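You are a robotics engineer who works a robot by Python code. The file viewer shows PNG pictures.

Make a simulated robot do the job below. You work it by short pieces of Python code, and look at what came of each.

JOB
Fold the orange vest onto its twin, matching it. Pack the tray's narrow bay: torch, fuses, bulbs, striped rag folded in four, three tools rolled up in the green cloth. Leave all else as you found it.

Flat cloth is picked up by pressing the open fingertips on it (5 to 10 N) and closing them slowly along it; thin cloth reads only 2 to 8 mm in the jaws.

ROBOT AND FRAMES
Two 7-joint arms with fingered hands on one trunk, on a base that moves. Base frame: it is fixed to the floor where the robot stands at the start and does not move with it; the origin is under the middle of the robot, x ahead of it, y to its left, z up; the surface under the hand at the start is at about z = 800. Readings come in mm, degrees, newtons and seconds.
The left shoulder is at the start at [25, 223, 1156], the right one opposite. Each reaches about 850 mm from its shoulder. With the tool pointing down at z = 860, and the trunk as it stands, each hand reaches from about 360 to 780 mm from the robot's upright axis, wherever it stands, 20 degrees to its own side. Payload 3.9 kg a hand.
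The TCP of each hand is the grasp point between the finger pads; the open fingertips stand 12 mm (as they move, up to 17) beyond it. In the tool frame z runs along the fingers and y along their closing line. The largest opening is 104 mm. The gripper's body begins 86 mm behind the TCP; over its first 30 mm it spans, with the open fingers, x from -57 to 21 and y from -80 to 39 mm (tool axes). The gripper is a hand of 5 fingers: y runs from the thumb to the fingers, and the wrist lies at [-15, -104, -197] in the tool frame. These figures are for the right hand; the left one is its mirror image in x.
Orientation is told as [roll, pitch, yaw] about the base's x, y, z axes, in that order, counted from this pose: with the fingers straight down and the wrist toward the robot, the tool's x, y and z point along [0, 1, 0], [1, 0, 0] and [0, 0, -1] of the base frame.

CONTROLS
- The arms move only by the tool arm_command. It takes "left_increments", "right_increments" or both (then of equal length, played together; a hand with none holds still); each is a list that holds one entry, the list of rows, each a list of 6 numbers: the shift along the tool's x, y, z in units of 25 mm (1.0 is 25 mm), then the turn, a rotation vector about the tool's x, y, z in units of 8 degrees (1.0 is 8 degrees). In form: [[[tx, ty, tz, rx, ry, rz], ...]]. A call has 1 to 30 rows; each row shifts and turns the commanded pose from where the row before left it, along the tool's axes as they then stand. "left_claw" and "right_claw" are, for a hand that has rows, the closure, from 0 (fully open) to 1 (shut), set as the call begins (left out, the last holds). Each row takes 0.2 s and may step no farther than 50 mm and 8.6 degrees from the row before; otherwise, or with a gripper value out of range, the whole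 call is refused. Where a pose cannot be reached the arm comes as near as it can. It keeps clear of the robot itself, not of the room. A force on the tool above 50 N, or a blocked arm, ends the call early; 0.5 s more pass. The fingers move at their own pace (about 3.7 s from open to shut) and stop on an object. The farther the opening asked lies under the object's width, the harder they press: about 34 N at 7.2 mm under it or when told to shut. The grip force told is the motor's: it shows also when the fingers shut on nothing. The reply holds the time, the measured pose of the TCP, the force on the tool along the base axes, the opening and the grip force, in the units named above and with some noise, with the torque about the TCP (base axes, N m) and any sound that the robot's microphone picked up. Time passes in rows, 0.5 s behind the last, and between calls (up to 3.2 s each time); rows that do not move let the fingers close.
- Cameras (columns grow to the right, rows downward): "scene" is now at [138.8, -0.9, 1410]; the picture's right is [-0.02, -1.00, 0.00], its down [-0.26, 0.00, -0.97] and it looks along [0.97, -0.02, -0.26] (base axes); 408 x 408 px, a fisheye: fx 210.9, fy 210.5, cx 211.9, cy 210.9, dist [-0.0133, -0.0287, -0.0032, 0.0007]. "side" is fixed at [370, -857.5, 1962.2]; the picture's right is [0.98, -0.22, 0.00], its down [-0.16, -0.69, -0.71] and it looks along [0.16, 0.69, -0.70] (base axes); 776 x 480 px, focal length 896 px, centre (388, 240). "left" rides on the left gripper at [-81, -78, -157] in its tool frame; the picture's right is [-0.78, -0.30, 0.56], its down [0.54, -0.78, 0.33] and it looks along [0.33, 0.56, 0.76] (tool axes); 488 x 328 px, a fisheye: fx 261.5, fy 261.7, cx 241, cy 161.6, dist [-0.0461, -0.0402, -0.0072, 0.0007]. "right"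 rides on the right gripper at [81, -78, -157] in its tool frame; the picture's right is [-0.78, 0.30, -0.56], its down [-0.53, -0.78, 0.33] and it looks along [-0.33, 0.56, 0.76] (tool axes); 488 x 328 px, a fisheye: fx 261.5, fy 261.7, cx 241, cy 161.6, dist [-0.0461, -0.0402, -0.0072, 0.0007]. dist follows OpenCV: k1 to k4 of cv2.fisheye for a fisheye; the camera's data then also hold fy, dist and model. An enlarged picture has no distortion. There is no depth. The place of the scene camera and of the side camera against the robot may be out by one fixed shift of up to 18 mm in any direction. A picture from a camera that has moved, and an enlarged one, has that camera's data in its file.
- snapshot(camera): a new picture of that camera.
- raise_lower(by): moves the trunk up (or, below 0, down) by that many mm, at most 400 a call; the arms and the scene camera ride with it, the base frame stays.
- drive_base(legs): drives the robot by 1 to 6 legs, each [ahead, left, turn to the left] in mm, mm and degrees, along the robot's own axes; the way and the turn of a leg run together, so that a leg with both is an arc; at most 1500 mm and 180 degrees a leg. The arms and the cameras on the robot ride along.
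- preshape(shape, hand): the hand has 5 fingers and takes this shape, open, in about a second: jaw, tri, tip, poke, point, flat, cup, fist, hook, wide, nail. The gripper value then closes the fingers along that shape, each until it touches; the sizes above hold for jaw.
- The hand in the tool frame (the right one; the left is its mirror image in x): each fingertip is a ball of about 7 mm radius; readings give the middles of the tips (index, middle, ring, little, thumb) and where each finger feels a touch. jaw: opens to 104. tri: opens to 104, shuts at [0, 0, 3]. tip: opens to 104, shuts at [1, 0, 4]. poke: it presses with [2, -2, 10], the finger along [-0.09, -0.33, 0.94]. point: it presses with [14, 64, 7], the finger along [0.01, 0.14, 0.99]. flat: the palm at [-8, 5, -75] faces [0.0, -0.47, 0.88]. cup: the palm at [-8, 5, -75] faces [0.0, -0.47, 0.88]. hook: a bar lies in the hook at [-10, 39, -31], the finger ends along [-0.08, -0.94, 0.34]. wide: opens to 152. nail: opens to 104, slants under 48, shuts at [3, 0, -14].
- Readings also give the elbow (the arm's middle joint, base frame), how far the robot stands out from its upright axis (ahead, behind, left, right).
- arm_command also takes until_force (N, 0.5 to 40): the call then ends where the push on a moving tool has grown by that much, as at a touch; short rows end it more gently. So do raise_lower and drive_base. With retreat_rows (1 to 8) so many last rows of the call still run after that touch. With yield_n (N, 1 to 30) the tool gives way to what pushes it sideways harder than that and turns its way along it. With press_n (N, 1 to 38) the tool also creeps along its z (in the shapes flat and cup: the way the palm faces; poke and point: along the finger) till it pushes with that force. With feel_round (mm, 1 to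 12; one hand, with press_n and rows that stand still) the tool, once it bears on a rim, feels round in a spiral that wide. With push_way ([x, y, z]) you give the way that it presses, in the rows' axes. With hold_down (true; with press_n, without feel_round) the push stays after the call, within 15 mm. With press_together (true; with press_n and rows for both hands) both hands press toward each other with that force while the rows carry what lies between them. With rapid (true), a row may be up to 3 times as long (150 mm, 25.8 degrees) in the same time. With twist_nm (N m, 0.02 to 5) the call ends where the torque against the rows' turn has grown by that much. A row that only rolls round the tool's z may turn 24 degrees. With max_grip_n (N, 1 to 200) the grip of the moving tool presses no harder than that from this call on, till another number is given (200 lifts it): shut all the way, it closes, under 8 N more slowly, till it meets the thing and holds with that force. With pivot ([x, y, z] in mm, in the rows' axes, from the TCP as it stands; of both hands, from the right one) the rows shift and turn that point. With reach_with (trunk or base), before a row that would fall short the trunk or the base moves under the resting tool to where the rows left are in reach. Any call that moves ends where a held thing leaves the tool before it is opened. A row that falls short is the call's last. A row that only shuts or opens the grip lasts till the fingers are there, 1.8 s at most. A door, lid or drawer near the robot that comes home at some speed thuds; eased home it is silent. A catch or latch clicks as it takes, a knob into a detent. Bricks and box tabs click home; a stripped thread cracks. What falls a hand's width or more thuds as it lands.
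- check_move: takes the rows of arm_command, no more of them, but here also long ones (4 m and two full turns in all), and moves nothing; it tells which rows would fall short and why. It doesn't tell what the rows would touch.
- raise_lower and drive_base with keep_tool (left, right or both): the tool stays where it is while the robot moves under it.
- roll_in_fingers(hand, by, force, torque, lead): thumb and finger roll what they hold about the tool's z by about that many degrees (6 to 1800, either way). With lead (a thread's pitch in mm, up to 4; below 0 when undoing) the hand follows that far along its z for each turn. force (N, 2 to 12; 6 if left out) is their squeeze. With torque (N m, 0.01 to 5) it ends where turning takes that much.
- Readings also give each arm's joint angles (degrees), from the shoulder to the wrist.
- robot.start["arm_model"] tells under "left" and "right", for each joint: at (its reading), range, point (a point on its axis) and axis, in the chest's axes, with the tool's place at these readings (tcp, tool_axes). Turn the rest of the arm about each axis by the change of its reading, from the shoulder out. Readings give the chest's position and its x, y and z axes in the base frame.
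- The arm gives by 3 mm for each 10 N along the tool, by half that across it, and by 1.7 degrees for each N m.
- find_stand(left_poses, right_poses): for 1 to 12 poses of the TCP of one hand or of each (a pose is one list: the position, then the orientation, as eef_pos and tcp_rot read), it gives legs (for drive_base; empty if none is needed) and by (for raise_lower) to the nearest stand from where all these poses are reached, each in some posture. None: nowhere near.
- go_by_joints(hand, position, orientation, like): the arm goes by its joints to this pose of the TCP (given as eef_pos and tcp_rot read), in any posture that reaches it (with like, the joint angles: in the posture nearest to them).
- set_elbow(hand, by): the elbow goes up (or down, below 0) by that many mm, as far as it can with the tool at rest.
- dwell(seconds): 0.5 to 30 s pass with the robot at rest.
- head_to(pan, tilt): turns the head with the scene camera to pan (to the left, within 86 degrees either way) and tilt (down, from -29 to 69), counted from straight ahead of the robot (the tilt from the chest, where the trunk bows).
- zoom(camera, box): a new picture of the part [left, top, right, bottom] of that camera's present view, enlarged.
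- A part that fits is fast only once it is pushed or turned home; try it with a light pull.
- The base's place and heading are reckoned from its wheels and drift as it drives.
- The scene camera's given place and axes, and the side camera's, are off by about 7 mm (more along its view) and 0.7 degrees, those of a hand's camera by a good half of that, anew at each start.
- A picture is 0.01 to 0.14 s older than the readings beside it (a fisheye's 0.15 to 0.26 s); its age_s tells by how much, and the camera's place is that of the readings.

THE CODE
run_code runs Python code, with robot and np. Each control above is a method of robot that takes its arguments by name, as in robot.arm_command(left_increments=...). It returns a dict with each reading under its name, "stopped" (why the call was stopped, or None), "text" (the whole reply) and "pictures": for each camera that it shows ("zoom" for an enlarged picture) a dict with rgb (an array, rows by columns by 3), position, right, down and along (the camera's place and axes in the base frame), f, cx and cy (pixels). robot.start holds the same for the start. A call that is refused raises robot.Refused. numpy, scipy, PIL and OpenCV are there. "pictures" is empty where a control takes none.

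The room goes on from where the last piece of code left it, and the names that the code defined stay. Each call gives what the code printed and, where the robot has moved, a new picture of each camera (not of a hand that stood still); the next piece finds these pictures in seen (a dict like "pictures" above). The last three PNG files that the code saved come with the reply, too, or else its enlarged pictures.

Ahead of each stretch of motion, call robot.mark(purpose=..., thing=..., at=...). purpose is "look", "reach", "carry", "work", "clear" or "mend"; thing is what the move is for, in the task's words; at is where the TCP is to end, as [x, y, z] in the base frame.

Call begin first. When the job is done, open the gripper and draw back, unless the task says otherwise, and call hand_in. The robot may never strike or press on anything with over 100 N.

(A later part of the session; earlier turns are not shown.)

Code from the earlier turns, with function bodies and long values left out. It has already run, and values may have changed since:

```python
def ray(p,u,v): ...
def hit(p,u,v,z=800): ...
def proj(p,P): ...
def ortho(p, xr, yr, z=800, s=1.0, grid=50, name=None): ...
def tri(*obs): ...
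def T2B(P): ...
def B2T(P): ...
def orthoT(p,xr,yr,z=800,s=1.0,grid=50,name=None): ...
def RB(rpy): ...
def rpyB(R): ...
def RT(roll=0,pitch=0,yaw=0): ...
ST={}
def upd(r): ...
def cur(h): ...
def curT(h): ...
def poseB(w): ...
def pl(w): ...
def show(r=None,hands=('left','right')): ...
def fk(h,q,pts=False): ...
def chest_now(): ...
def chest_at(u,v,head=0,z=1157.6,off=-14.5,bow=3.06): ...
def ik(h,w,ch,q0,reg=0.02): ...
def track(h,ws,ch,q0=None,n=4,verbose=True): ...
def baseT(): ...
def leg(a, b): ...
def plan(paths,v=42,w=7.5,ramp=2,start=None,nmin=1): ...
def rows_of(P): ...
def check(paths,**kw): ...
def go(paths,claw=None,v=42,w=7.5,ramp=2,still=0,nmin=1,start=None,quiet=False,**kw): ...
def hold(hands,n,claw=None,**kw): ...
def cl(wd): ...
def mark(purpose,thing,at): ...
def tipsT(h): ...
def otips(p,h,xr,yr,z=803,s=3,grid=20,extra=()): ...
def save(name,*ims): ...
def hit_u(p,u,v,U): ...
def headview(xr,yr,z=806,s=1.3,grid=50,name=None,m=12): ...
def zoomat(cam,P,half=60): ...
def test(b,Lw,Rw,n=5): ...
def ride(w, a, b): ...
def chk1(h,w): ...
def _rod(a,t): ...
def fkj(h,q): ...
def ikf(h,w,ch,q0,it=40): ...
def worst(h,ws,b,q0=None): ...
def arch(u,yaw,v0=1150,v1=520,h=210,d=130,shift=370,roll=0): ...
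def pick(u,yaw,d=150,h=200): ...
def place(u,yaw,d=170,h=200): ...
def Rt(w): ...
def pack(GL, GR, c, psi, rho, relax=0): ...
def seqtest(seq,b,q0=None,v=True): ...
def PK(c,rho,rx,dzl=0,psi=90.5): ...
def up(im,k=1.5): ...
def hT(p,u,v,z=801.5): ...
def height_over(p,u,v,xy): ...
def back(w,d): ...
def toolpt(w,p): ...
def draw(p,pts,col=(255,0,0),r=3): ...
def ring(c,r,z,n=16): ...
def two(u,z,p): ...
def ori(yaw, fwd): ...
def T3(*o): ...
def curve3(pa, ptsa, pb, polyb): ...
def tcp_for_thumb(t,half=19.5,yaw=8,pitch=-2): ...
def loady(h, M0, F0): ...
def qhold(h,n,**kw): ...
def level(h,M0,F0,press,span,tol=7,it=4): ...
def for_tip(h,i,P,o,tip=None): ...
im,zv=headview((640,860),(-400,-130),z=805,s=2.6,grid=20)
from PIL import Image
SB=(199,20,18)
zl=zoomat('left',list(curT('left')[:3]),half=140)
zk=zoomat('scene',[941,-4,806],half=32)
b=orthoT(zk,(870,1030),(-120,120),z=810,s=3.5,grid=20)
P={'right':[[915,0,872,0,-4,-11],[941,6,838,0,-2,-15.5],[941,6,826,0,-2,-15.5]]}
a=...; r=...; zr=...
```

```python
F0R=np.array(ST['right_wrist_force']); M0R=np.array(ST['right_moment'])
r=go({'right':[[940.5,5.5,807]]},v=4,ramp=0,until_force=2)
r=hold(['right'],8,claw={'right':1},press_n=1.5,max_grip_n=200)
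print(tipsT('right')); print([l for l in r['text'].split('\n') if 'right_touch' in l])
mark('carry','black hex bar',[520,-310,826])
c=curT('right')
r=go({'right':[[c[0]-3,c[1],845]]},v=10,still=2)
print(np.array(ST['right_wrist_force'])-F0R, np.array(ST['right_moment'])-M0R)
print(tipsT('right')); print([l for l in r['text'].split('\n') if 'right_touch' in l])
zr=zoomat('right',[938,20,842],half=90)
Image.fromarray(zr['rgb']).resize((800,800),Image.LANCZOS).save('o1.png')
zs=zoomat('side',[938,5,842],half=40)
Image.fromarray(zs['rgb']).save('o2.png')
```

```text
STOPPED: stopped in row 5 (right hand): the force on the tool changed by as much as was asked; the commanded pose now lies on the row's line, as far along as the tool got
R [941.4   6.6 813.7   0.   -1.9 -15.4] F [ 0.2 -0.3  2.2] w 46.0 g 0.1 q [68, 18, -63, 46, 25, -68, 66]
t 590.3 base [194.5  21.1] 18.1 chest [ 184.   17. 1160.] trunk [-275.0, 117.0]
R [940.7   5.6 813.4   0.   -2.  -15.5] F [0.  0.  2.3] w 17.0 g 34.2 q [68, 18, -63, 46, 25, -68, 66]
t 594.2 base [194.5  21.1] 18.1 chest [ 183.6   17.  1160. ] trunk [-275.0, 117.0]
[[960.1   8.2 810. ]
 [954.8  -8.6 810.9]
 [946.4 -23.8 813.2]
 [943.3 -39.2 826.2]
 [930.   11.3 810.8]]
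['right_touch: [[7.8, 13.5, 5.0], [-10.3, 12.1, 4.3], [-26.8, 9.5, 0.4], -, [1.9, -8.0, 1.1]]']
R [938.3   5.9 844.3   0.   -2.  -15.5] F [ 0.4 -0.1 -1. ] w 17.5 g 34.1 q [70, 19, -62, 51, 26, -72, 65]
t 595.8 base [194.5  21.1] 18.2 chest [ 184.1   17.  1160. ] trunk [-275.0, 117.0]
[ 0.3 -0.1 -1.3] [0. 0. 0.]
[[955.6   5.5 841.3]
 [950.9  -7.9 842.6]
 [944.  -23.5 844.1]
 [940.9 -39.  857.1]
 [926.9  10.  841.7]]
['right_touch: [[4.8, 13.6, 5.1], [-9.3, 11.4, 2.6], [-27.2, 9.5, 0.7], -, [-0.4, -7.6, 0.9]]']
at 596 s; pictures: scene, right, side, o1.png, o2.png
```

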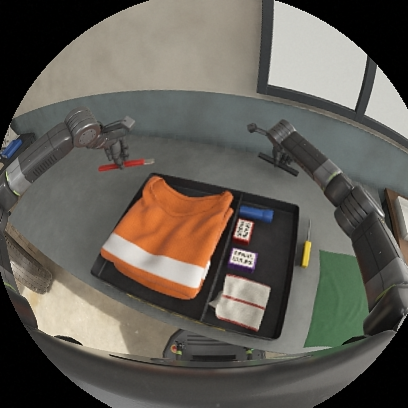

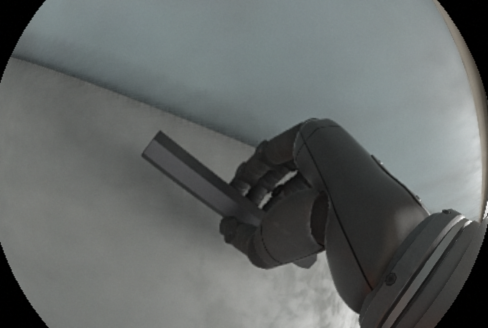

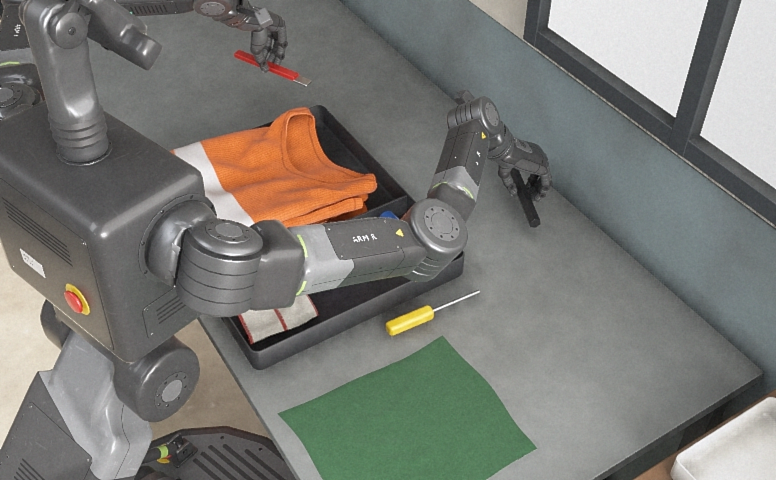

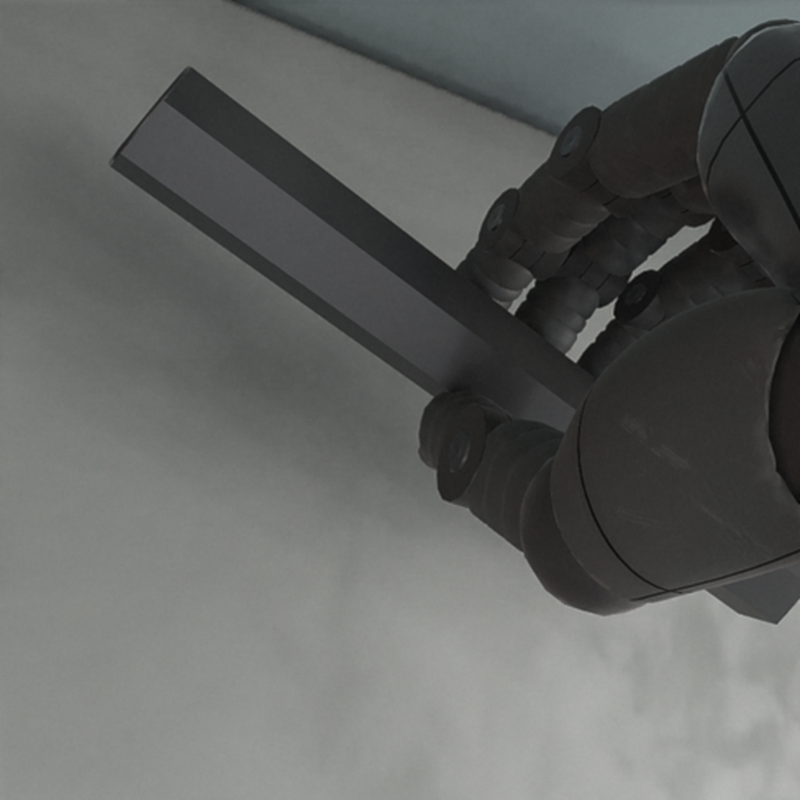

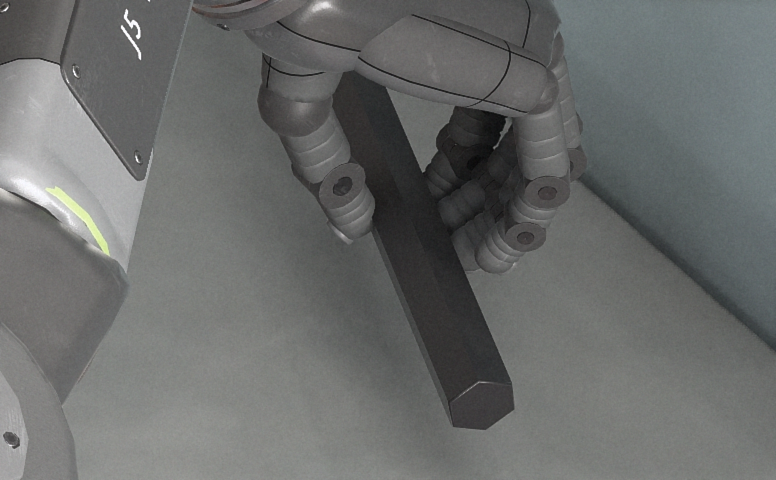

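```python
mark('look','floor beside the bench',list(curT('right')[:3]))
r=robot.head_to(pan=-84,tilt=55); upd(r)
p=robot.snapshot(camera='scene')['pictures']['scene']
Image.fromarray(p['rgb']).resize((816,816)).save('o1.png')
a=orthoT(p,(-500,700),(-1200,200),z=0,s=0.6,grid=100)
save('o2.png',a)
```

```text
at 598 s; pictures: scene, side, o1.png, o2.png
```

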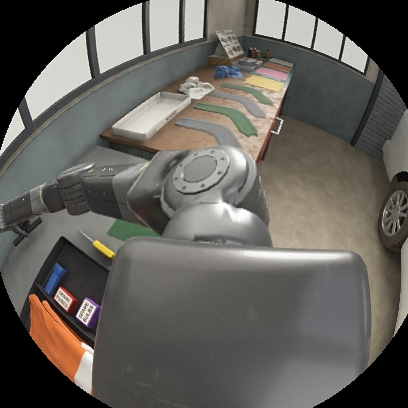

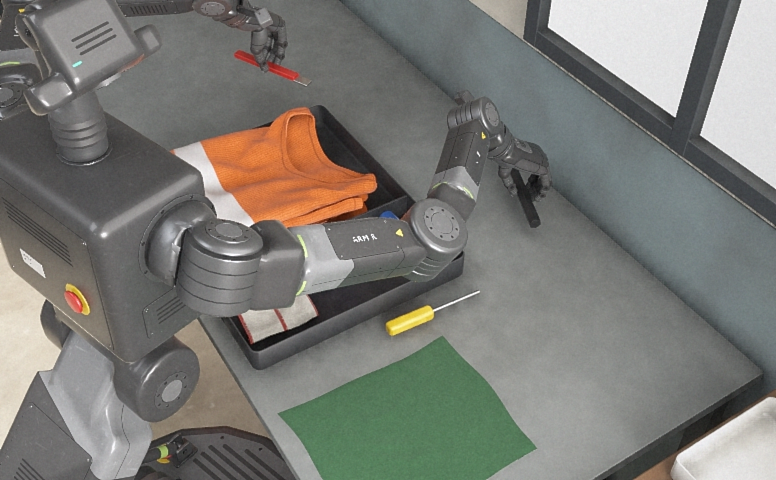

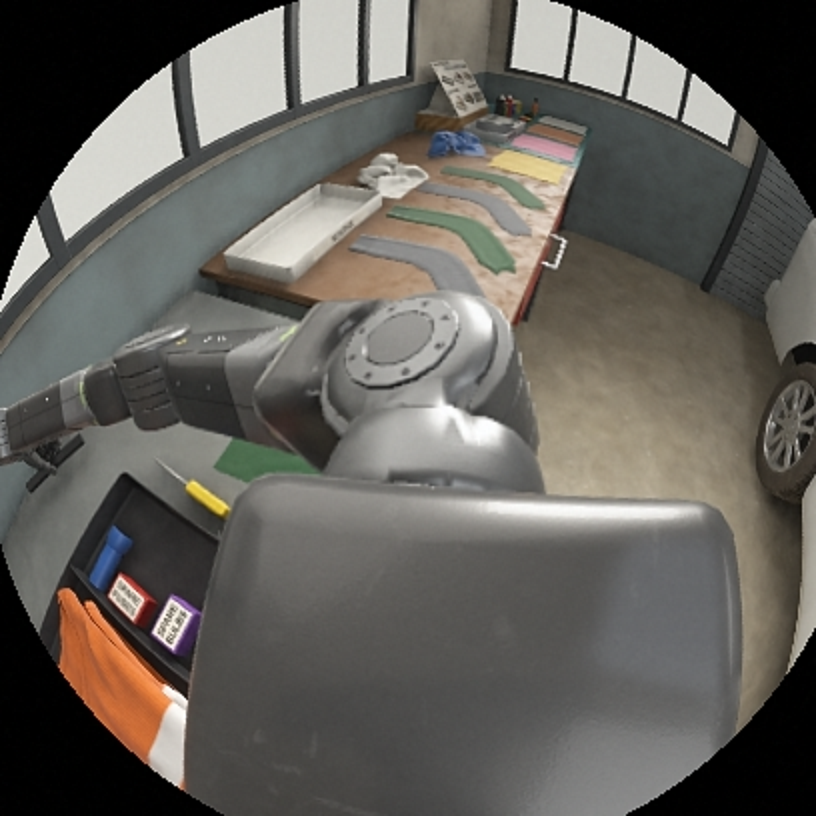

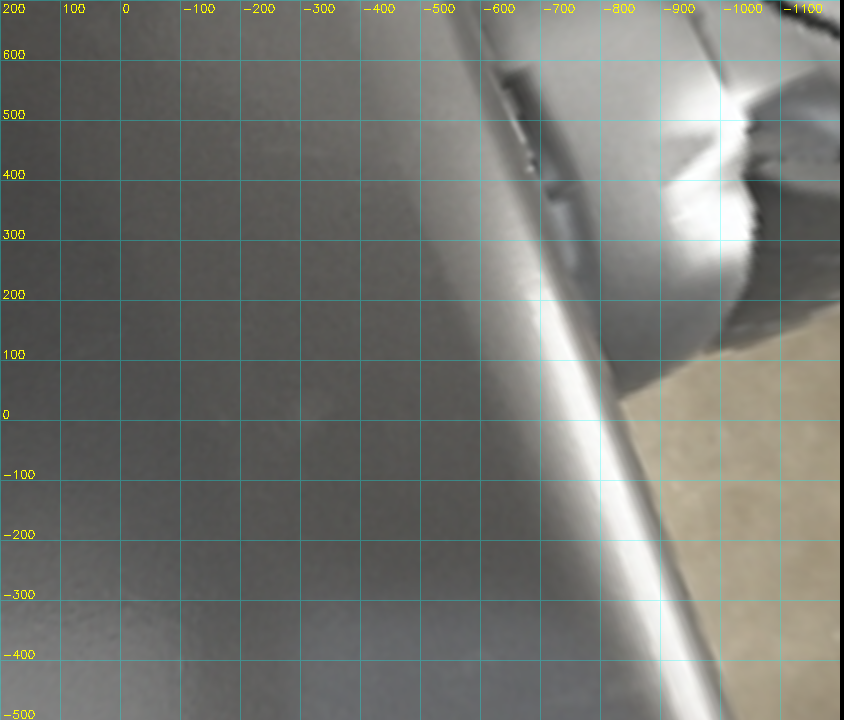

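```python
SW=(-5,-310,0)
ch=chest_at(*SW)
def W(u,v,z,yaw,fwd): return [u,v,z]+list(ori(yaw,fwd))
print(ori(13,30),ori(13,-30))
for h,sg in (('right',-1),('left',1)):
    y=-13*sg; v=-310+85*sg
    print(h)
    t=track(h,[W(560,v,900,y,0),W(630,v,813,y,0),W(570,v,880,y,15),W(490,v,840,y,35),W(400,v,880,y,10),W(358,v,813,y,0),W(450,v,930,y,-5),W(560,v,880,y,-20),W(600,v,822,y,-25)],ch)
print('screwdriver')
t=track('left',[[524,-310,850,0,0,0],[560,-200,900,0,8,-45],[615,-137,860,0,15,-90],[615,-137,815,0,15,-90],[600,-220,890,0,15,-45],[570,-335,815,0,15,0]],ch)
print('hex'); t=track('right',[[560,-460,900,0,0,0],[524,-305,813,0,0,0]],ch)
```

```text
[np.float64(-7.399900159585418), np.float64(-29.15572923848164), np.float64(14.92697500684561)] [np.float64(7.399900159585418), np.float64(29.155729238481655), np.float64(14.92697500684561)]
right
r [ 560. -395.  900.    0.    0.   13.] err 0 0 [ 68  29 -65  94  42 -76  46] elbow [ 291. -676. 1037.] wrist [ 462. -433. 1097.]
r [ 630. -395.  813.    0.    0.   13.] err 0 0 [ 65  20 -68  69  41 -60  36] elbow [ 300. -629. 1015.] wrist [ 531. -433. 1010.]
r [ 570.  -395.   880.    -3.4  -14.6   13.4] err 0 0 [ 60  31 -67 101  22 -68  53] elbow [ 266. -689. 1005.] wrist [ 424. -433. 1045.]
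r [ 490.  -395.   840.    -9.   -34.    15.7] err 0 0 [ 41  37 -72 117 -22 -67  71] elbow [ 191. -717.  944.] wrist [ 296. -433.  945.]
r [ 400.  -395.   880.    -2.3   -9.7   13.2] err 0 0 [ 49  38 -66 133  16 -90  62] elbow [ 218. -720.  972.] wrist [ 269. -433. 1057.]
r [ 358. -395.  813.    0.    0.   13.] err 0 0 [ 42  38 -69 131  18 -88  64] elbow [ 194. -723.  952.] wrist [ 260. -433. 1010.]
r [ 450.  -395.   930.     1.1    4.9   13. ] err 0 0 [ 61  32 -56 117  44 -96  53] elbow [ 269. -692. 1013.] wrist [ 369. -433. 1135.]
r [ 560.  -395.   880.     4.7   19.5   13.8] err 0 0 [ 68  19 -56  74  54 -88  31] elbow [ 309. -624. 1031.] wrist [ 535. -433. 1099.]
r [ 600.  -395.   822.     6.    24.3   14.3] err 0 0 [ 70   9 -57  47  55 -80  18] elbow [ 323. -569. 1037.] wrist [ 594. -433. 1042.]
left
l [ 560. -225.  900.    0.    0.  -13.] err 0 0 [ 87  32 -92  95  53 -63  58] elbow [ 305.   71. 1125.] wrist [ 462. -187. 1097.]
l [ 630. -225.  813.    0.    0.  -13.] err 0 0 [ 79  22 -94  69  54 -49  48] elbow [ 320.   19. 1081.] wrist [ 532. -187. 1010.]
l [ 570.  -225.   880.     3.4  -14.6  -13.4] err 0 0 [ 79  35 -92 101  27 -60  70] elbow [ 291.   82. 1088.] wrist [ 424. -187. 1045.]
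l [ 490.  -225.   840.     9.   -34.   -15.7] err 0 0 [ 62  39 -97 117 -18 -73  89] elbow [ 247.  103. 1017.] wrist [ 296. -187.  945.]
l [ 400.  -225.   880.     2.3   -9.7  -13.2] err 0 0 [ 71  42 -90 134  22 -84  80] elbow [ 258.  116. 1062.] wrist [ 269. -187. 1057.]
l [ 358. -225.  813.    0.    0.  -13.] err 0 0 [ 65  42 -94 131  23 -80  82] elbow [ 247.  115. 1035.] wrist [ 260. -187. 1010.]
l [ 450.  -225.   930.    -1.1    4.9  -13. ] err 0 0 [ 82  39 -81 117  55 -81  65] elbow [ 282.  102. 1107.] wrist [ 369. -187. 1135.]
l [ 560.  -225.   880.    -4.7   19.5  -13.8] err 0 0 [ 81  24 -79  74  71 -75  38] elbow [ 320.   27. 1094.] wrist [ 535. -187. 1099.]
l [ 600.  -225.   822.    -6.    24.3  -14.3] err 0 0 [ 78  12 -79  47  74 -71  22] elbow [ 333.  -37. 1074.] wrist [ 594. -187. 1042.]
screwdriver
l [ 524. -310.  850.    0.    0.    0.] err 0 0 [ 81  18 -94  93  41 -76  84] elbow [ 331.   -8. 1089.] wrist [ 420. -295. 1047.]
l [ 560. -200.  900.    0.    8.  -45.] err 0 0 [ 85  34 -86  82  82 -59   4] elbow [ 301.   77. 1120.] wrist [ 517. -136. 1110.]
l [ 615. -137.  860.    0.   15.  -90.] err 0 0 [ 83  16 -80  33 100 -80 -76] elbow [ 336.  -19. 1104.] wrist [ 630.  -87. 1078.]
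l [ 615. -137.  815.    0.   15.  -90.] err 0 0 [ 79  12 -80  26 100 -77 -81] elbow [ 335.  -38. 1084.] wrist [ 630.  -87. 1033.]
l [ 600. -220.  890.    0.   15.  -45.] err 0 0 [ 86  20 -86  60  86 -66  -5] elbow [ 332.    6. 1120.] wrist [ 575. -174. 1108.]
l [ 570. -335.  815.    0.   15.    0.] err 0 0 [ 81   4 -94  60  62 -69  62] elbow [ 340.  -83. 1088.] wrist [ 520. -320. 1033.]
hex
r [ 560. -460.  900.    0.    0.    0.] err 0 0 [ 66  35 -63  98  39 -81  54] elbow [ 271. -708. 1038.] wrist [ 455. -475. 1097.]
r [ 524. -305.  813.    0.    0.    0.] err 0 0 [ 60  14 -73  89  24 -83  69] elbow [ 294. -595.  986.] wrist [ 419. -320. 1010.]
at 598 s; pictures: none, as the robot has not moved
```

```python
SW=(8,-310,0)
now=tuple(baseT())
mark('carry','black hex bar',[524,-305,813])
wR=ride([570,-440,905,0,0,0],SW,now); print(wR)
r=go({'right':[[915,15,885,0,-2,-10],list(wR)]},v=34)
r=robot.head_to(pan=0,tilt=52); upd(r)
r=robot.drive_base(legs=[leg(tuple(baseT()),SW)]); upd(r); show(r)
img,zp=headview((300,700),(-480,-80),z=802,s=2.2,grid=50)
save('o1.png',img)
```

```text
[769.   73.1 905.    0.    0.   18.2]
R [768.8  72.6 905.   -0.3   0.   18.2] F [ 0.3 -0.1 -1.1] w 17.5 g 33.9 q [65, 32, -62, 99, 37, -84, 55]
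t 600.0 base [194.5  21.1] 18.1 chest [ 183.6   16.7 1160.2] trunk [-275.0, 117.0]
L [571.3 -54.  971.9   0.    0.4   2.6] F [ 0.4 -0.3 -1. ] w 9.4 g 20.0 q [94, 54, -89, 100, 62, -69, 54]
R [ 566.5 -444.8  903.8   -0.1    0.1   -0.3] F [-0.1  0.3 -1.4] w 17.2 g 34.5 q [65, 32, -62, 99, 37, -84, 56]
t 604.5 base [  11.9 -314.2] -0.1 chest [  -6.  -312.1 1160.2] trunk [-275.0, 116.0]
at 605 s; pictures: scene, right, left, side, o1.png
```

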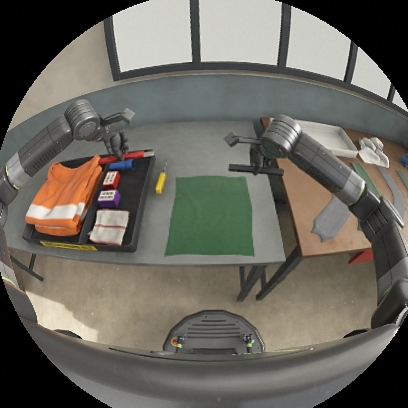

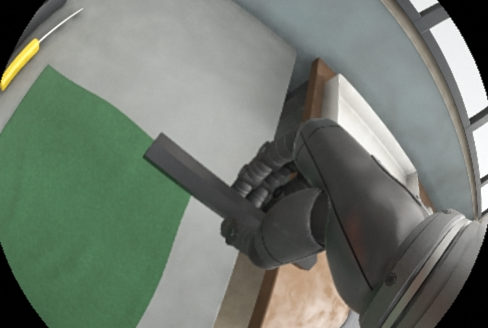

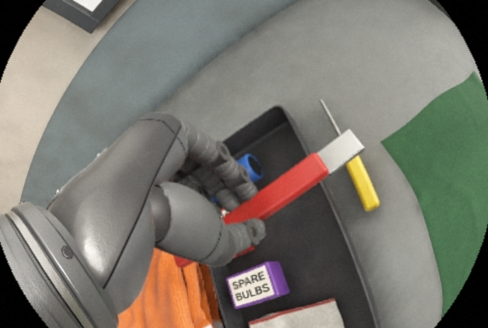

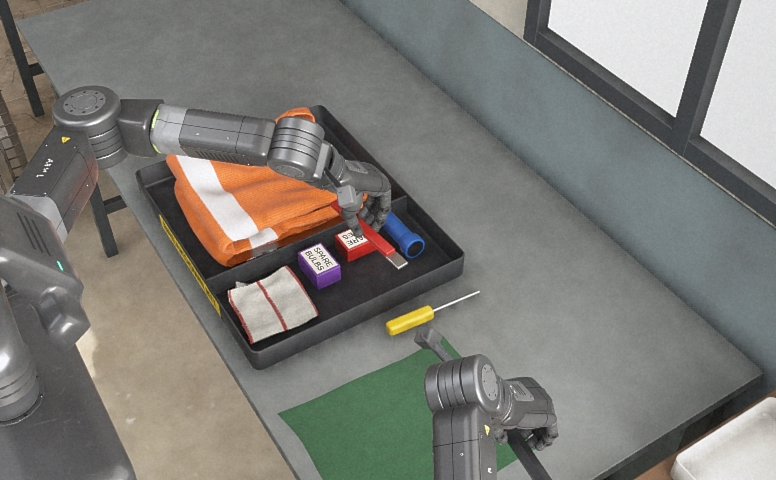

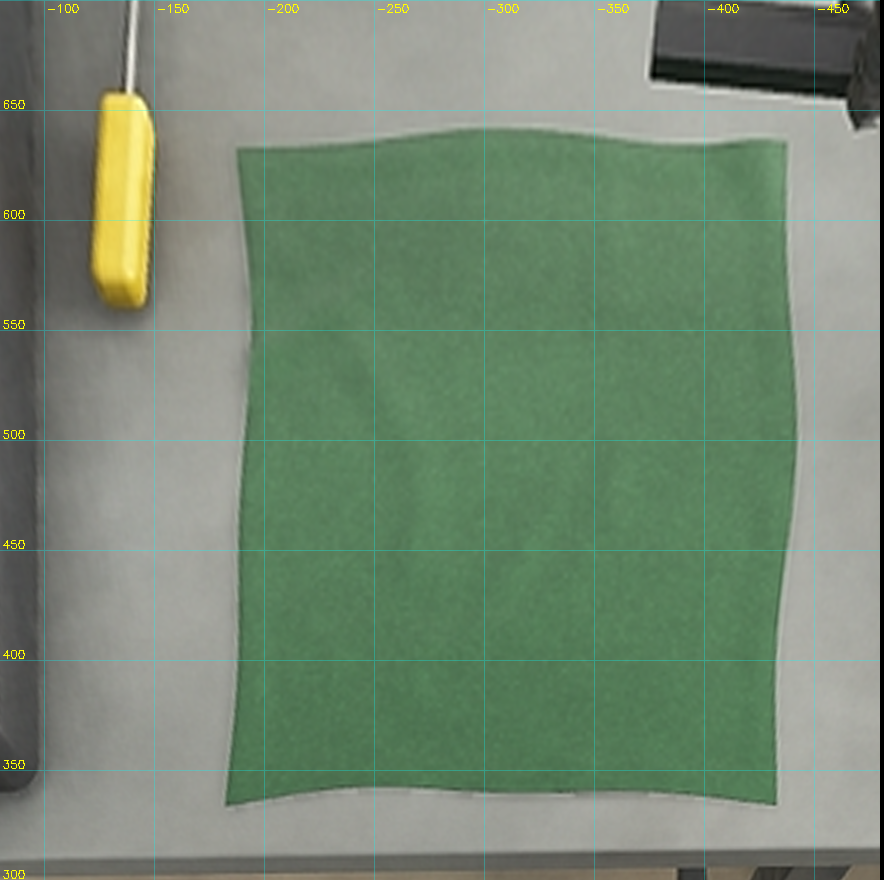

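```python
c=curT('right')
za=zoomat('scene',[c[0],c[1],c[2]],half=36)
zb=zoomat('right',[c[0],c[1]+10,c[2]],half=120)
zc=zoomat('left',[c[0],c[1]+80,c[2]],half=22)
Image.fromarray(za['rgb']).resize((816,816),Image.LANCZOS).save('o1.png')
a=otips(zb,'right',(520,620),(-550,-340),z=c[2]-1,s=4,grid=20)
b=orthoT(za,(520,620),(-550,-340),z=c[2]-1,s=4,grid=20)
from PIL import Image as I
im=I.new('RGB',(a.size[0],a.size[1]*2)); im.paste(a,(0,0)); im.paste(b,(0,a.size[1])); im.save('o2.png')
Image.fromarray(zc['rgb']).save('o3.png')
print(c)
```

```text
Traceback (most recent call last):
  File "code210", line 9, in <module>
    im=I.new('RGB',(a.size[0],a.size[1]*2)); im.paste(a,(0,0)); im.paste(b,(0,a.size[1])); im.save('o2.png')
                    ~~~~~~^^^
TypeError: 'int' object is not subscriptable
at 605 s; pictures: o1.png
```

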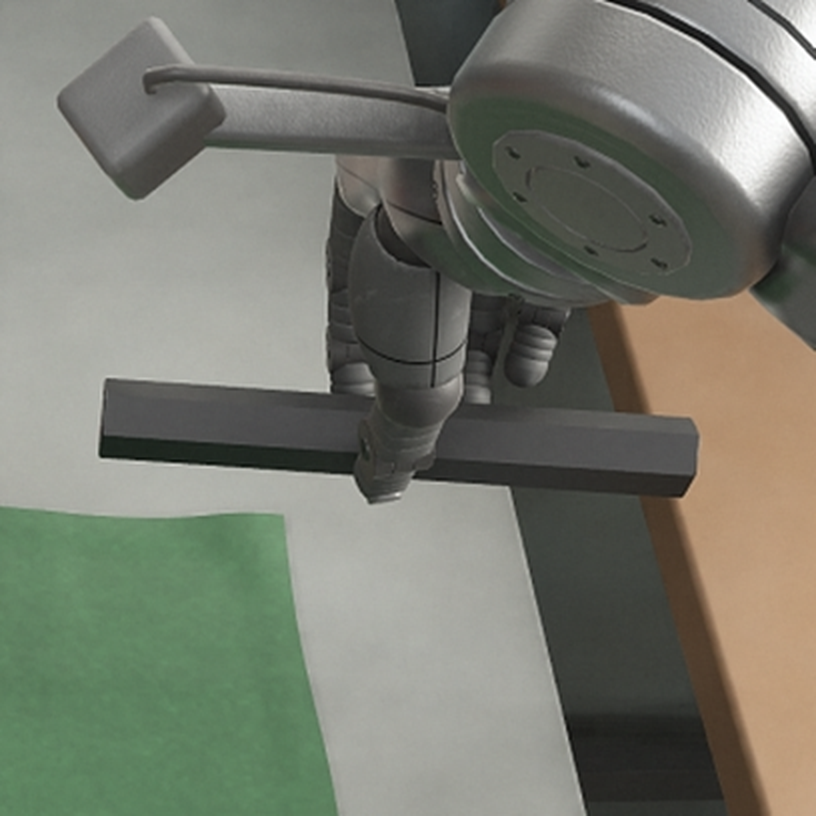

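```python
save('o2.png',np.vstack([a,b]))
Image.fromarray(zc['rgb']).save('o3.png')
print(c)
```

```text
[ 566.5 -444.8  903.8   -0.1    0.1   -0.3]
at 605 s; pictures: o2.png, o3.png
```

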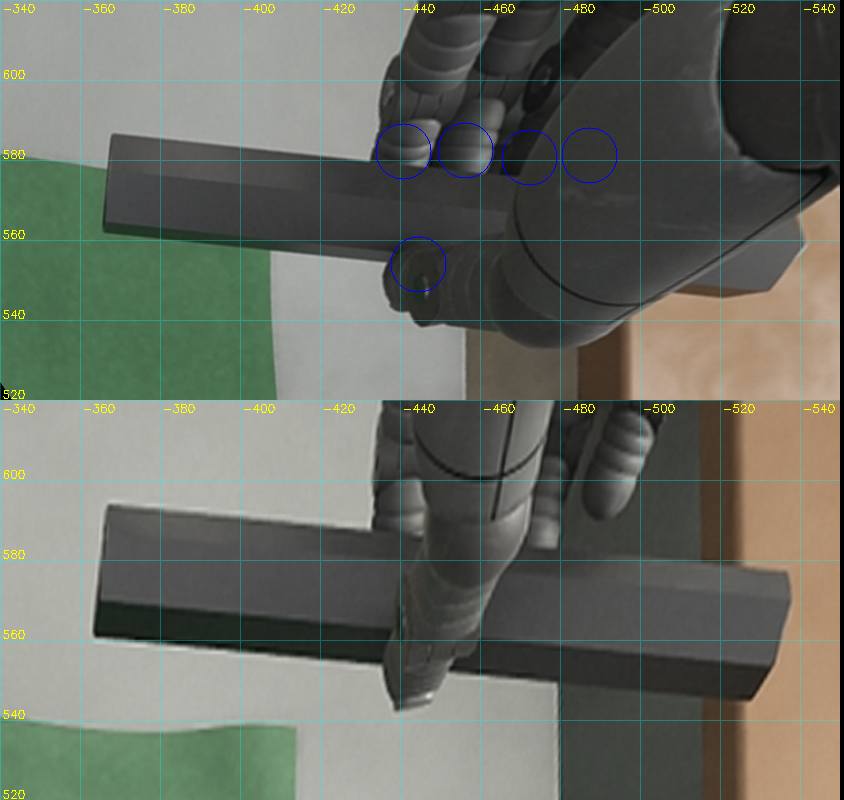

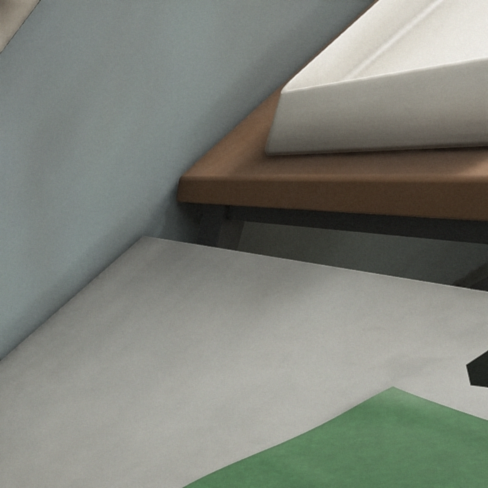

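```python
mark('carry','black hex bar',[508,-312,814])
r=go({'right':[[520,-335,860,0,-4,4],[508,-312,828,0,-5,5.2]]},v=30,quiet=True)
r=go({'right':[[508,-312,808]]},v=4,ramp=0,until_force=2)
mark('clear','black hex bar',[560,-470,900])
r=hold(['right'],3,claw={'right':cl(36)})
zb=zoomat('right',[508,-300,811],half=120)
a=otips(zb,'right',(460,560),(-420,-200),z=811,s=4,grid=20)
save('o1.png',a)
```

```text
STOPPED: stopped in row 6 (right hand): the force on the tool changed by as much as was asked; the commanded pose now lies on the row's line, as far along as the tool got
R [ 508.7 -312.3  814.8    0.1   -5.     5.2] F [-0.  -0.1 -0.2] w 17.2 g 33.9 q [56, 18, -74, 100, 17, -82, 68]
t 608.7 base [  11.6 -314.5] -0.1 chest [  -7.9 -313.3 1160.1] trunk [-275.0, 116.0]
R [ 508.  -312.3  815.3    0.2   -5.     5.3] F [ 1.  -0.1  3.5] w 35.4 g 0.0 q [56, 18, -74, 100, 17, -82, 68]
t 611.0 base [  11.7 -314.6] -0.2 chest [  -8.2 -313.3 1160.2] trunk [-275.0, 116.0]
at 611 s; pictures: scene, right, side, o1.png
```

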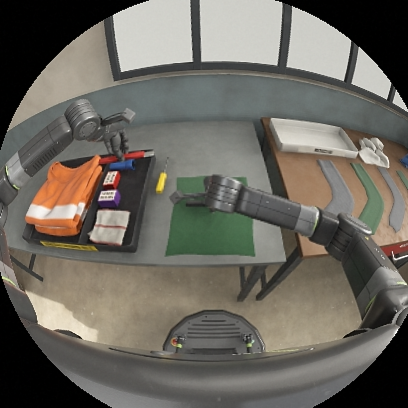

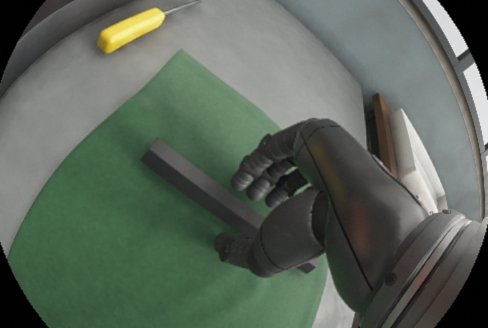

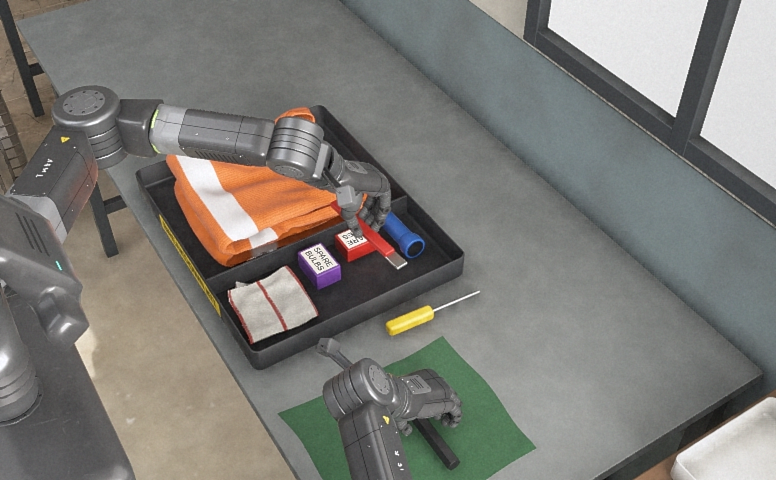

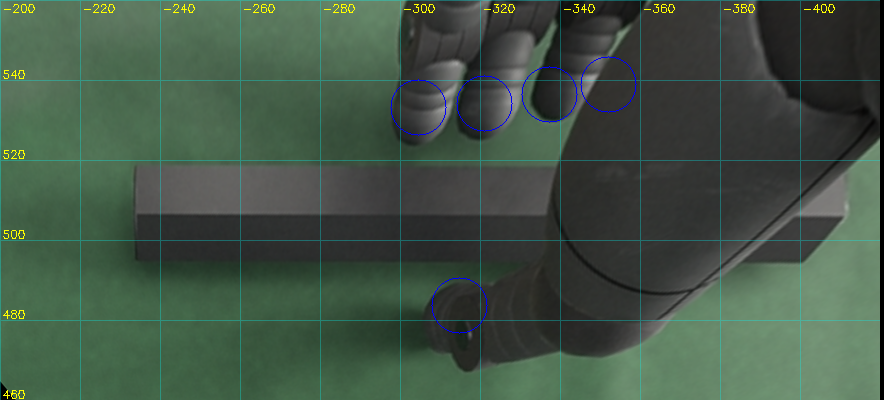

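```python
r=go({'right':[[508,-312,845,0,-5,5]]},v=20,quiet=True)
mark('carry','red knife',[508,-309,832])
P={'right':[[560,-470,895,0,-2,10],[600,-560,895,0,0,13],[605,-565,890,0,0,13]],'left':[[550,-150,935,0,0,0],[512,-295,870,0,0,-4],[508,-309,840,0,0,-4.6]]}
r=check(P); print(r['text'][:40])
r=go(P,v=32)
zl=zoomat('left',[508,-335,825],half=130)
a=otips(zl,'left',(460,560),(-430,-210),z=821,s=4,grid=20)
b=otips(zl,'left',(460,560),(-430,-210),z=838,s=4,grid=20)
save('o1.png',np.vstack([a,b]))
zr=zoomat('right',[508,-390,822],half=40)
Image.fromarray(zr['rgb']).resize((800,800),Image.LANCZOS).save('o2.png')
zs=zoomat('side',[515,-340,825],half=55)
Image.fromarray(zs['rgb']).save('o3.png')
```

```text
11 rows; every row is in reach
left fingertips at the last pose, as now bent (base frame): [[593.0, -135.0, 836.0], [589.0, -118.0, 837.0], [583.0, -102.0, 840.0], [578.0, -88.0, 852.0], [564.0, -136.0, 837.0]]
right fingertips at the last pose, as now bent (base frame): [[772.0, -326.0, 886.0], [781.0, -340.0, 886.0], [790.0, -354.0, 888.0], [800.0, -366.0, 901.0], [731.0, -357.0, 886.0]]
every row is in reach
left fingertips at
R [ 605.2 -564.9  888.7    0.1   -0.2   12.8] F [ 0.4 -0.1  0.4] w 36.6 g 0.1 q [64, 45, -59, 87, 55, -64, 24]
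L [ 508.7 -308.8  840.7    0.2    0.1   -4.7] F [ 0.2 -0.4 -1. ] w 9.9 g 19.9 q [81, 21, -97, 100, 39, -75, 84]
t 616.0 base [  11.6 -314.5] -0.2 chest [  -7.7 -315.9 1160.4] trunk [-275.0, 116.0]
at 616 s; pictures: scene, right, left, side, o1.png, o2.png, o3.png
```

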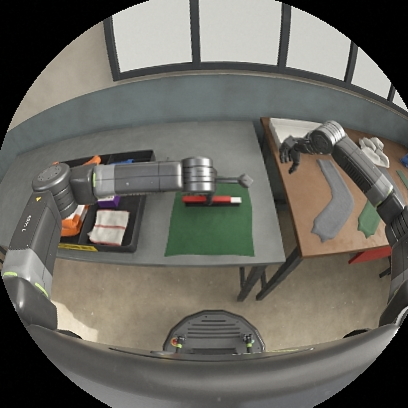

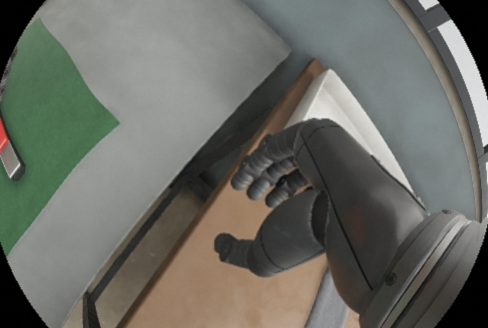

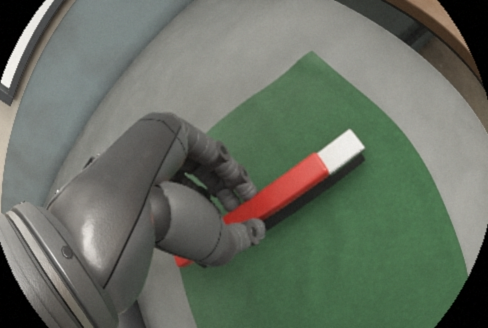

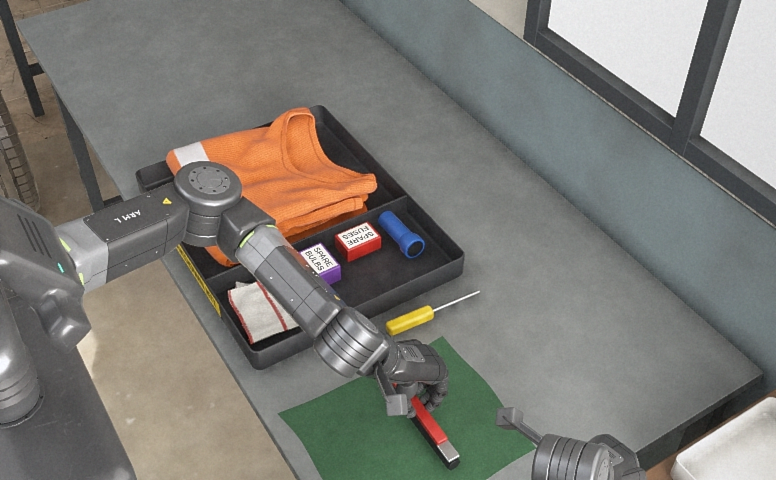

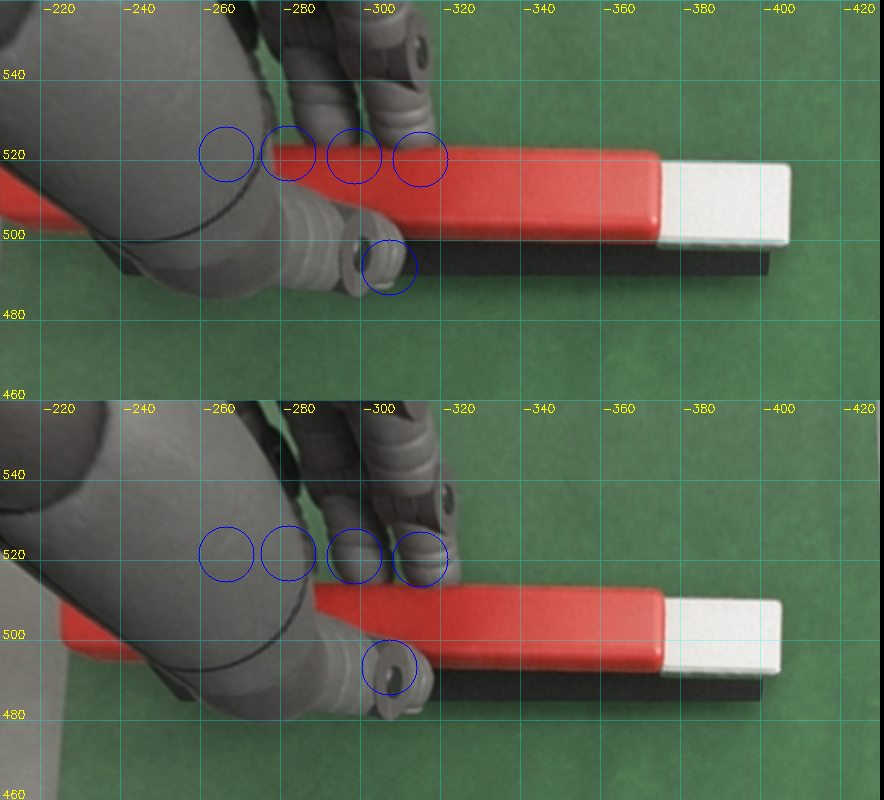

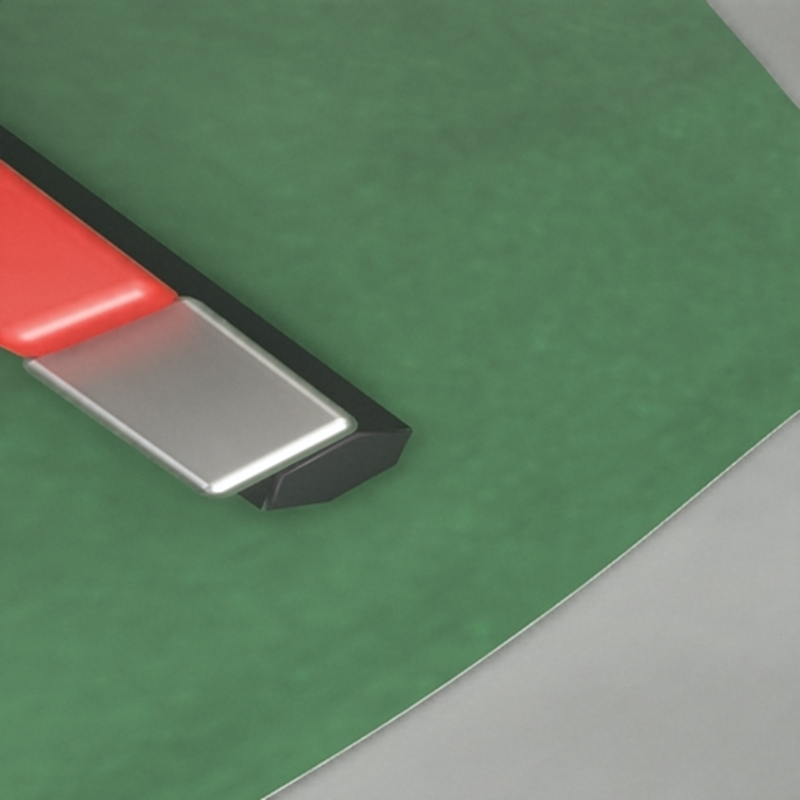

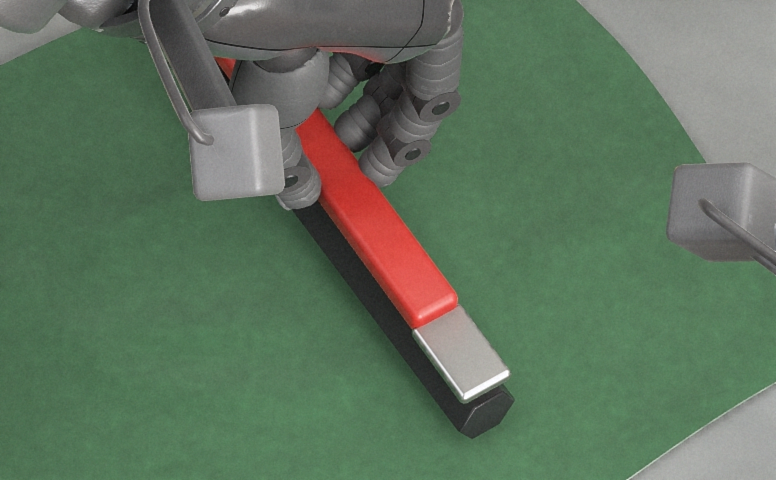

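```python
r=go({'left':[[510,-310,836,0,0,-3.8],[510,-310,824,0,0,-3.8]]},v=3,ramp=0,until_force=1.5)
zs=zoomat('side',[515,-340,825],half=55)
Image.fromarray(zs['rgb']).save('o3.png')
zl=zoomat('left',[508,-335,825],half=130)
b=otips(zl,'left',(460,560),(-430,-210),z=831,s=4,grid=20)
save('o1.png',b)
```

```text
STOPPED: stopped in row 5 (left hand): the force on the tool changed by as much as was asked; the commanded pose now lies on the row's line, as far along as the tool got
L [ 510.1 -310.3  832.5   -0.1   -0.3   -3.7] F [ 0.3 -0.2  0.1] w 9.9 g 19.7 q [79, 21, -97, 99, 38, -75, 85]
t 617.5 base [  11.6 -314.5] -0.1 chest [  -7.7 -316.  1160.4] trunk [-275.0, 116.0]
at 618 s; pictures: scene, left, side, o3.png, o1.png
```

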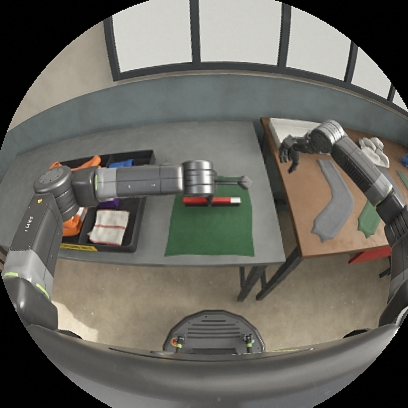

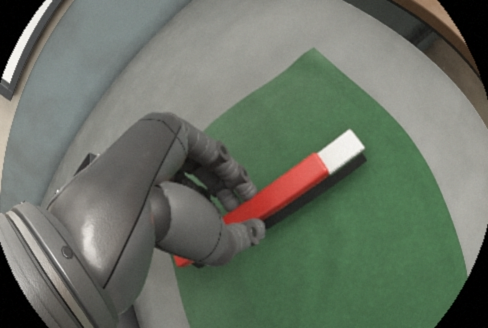

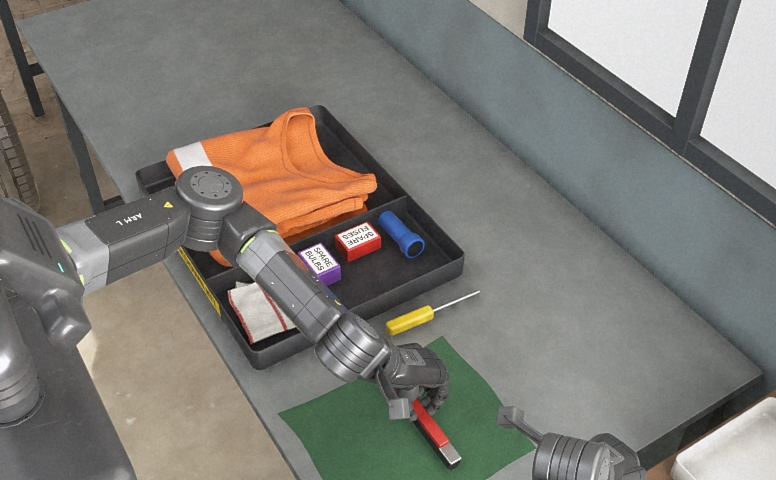

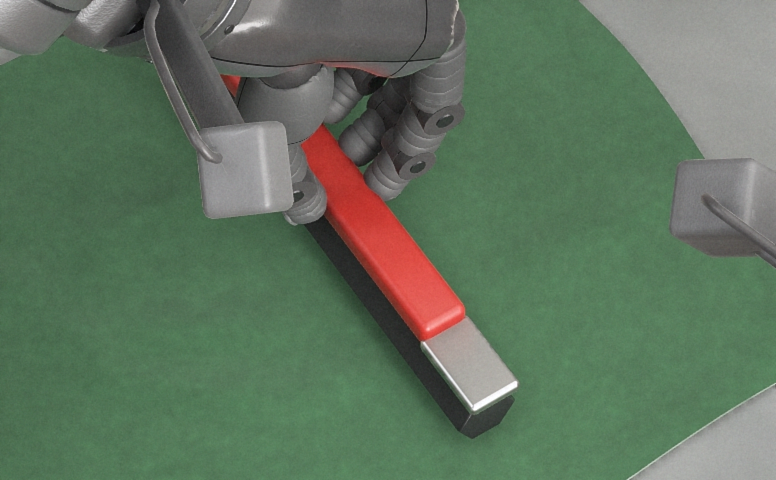

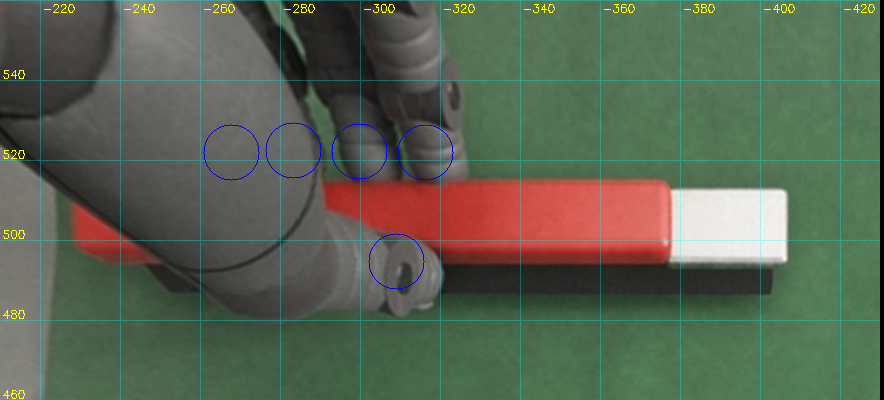

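```python
mark('clear','red knife',[510,-310,860])
r=hold(['left'],3,claw={'left':cl(40)},max_grip_n=200,quiet=True) if False else go({'left':[[510,-310,832.5]]},claw={'left':cl(40)},nmin=3,max_grip_n=200)
mark('reach','yellow screwdriver',[612,-138,815])
P={'left':[[512,-308,862,0,0,-6],[560,-225,895,0,8,-48],[606,-145,872,0,15,-90],[610,-139,852,0,15,-93]]}
r=check(P); print(r['text'][:40])
r=go(P,v=32)
zl=zoomat('left',[630,-138,814],half=110)
b=otips(zl,'left',(540,760),(-200,-60),z=814,s=4,grid=20)
save('o1.png',b)
zs=zoomat('side',[560,-230,825],half=110)
Image.fromarray(zs['rgb']).resize((1164,720),Image.LANCZOS).save('o2.png')
```

```text
L [ 509.7 -309.9  832.2   -0.1   -0.3   -3.6] F [ 0.5 -0.5  0. ] w 40.0 g 0.0 q [79, 21, -97, 99, 38, -75, 85]
t 619.3 base [  11.6 -314.5] -0.1 chest [  -7.9 -315.9 1160.4] trunk [-275.0, 116.0]
15 rows; every row is in reach
left fingertips at the last pose, as now bent (base frame): [[623.0, 36.0, 840.0], [640.0, 40.0, 840.0], [657.0, 43.0, 844.0], [672.0, 43.0, 855.0], [615.0, 89.0, 856.0]]
every row is in reach
left fingertips at
L [ 609.9 -138.8  851.3   -0.1   14.8  -92.9] F [-0.1 -0.2  0. ] w 40.0 g 0.0 q [82, 21, -85, 43, 104, -77, -74]
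t 623.0 base [  11.6 -314.5] -0.1 chest [  -7.3 -315.4 1160.4] trunk [-275.0, 116.0]
at 623 s; pictures: scene, left, side, o1.png, o2.png
```

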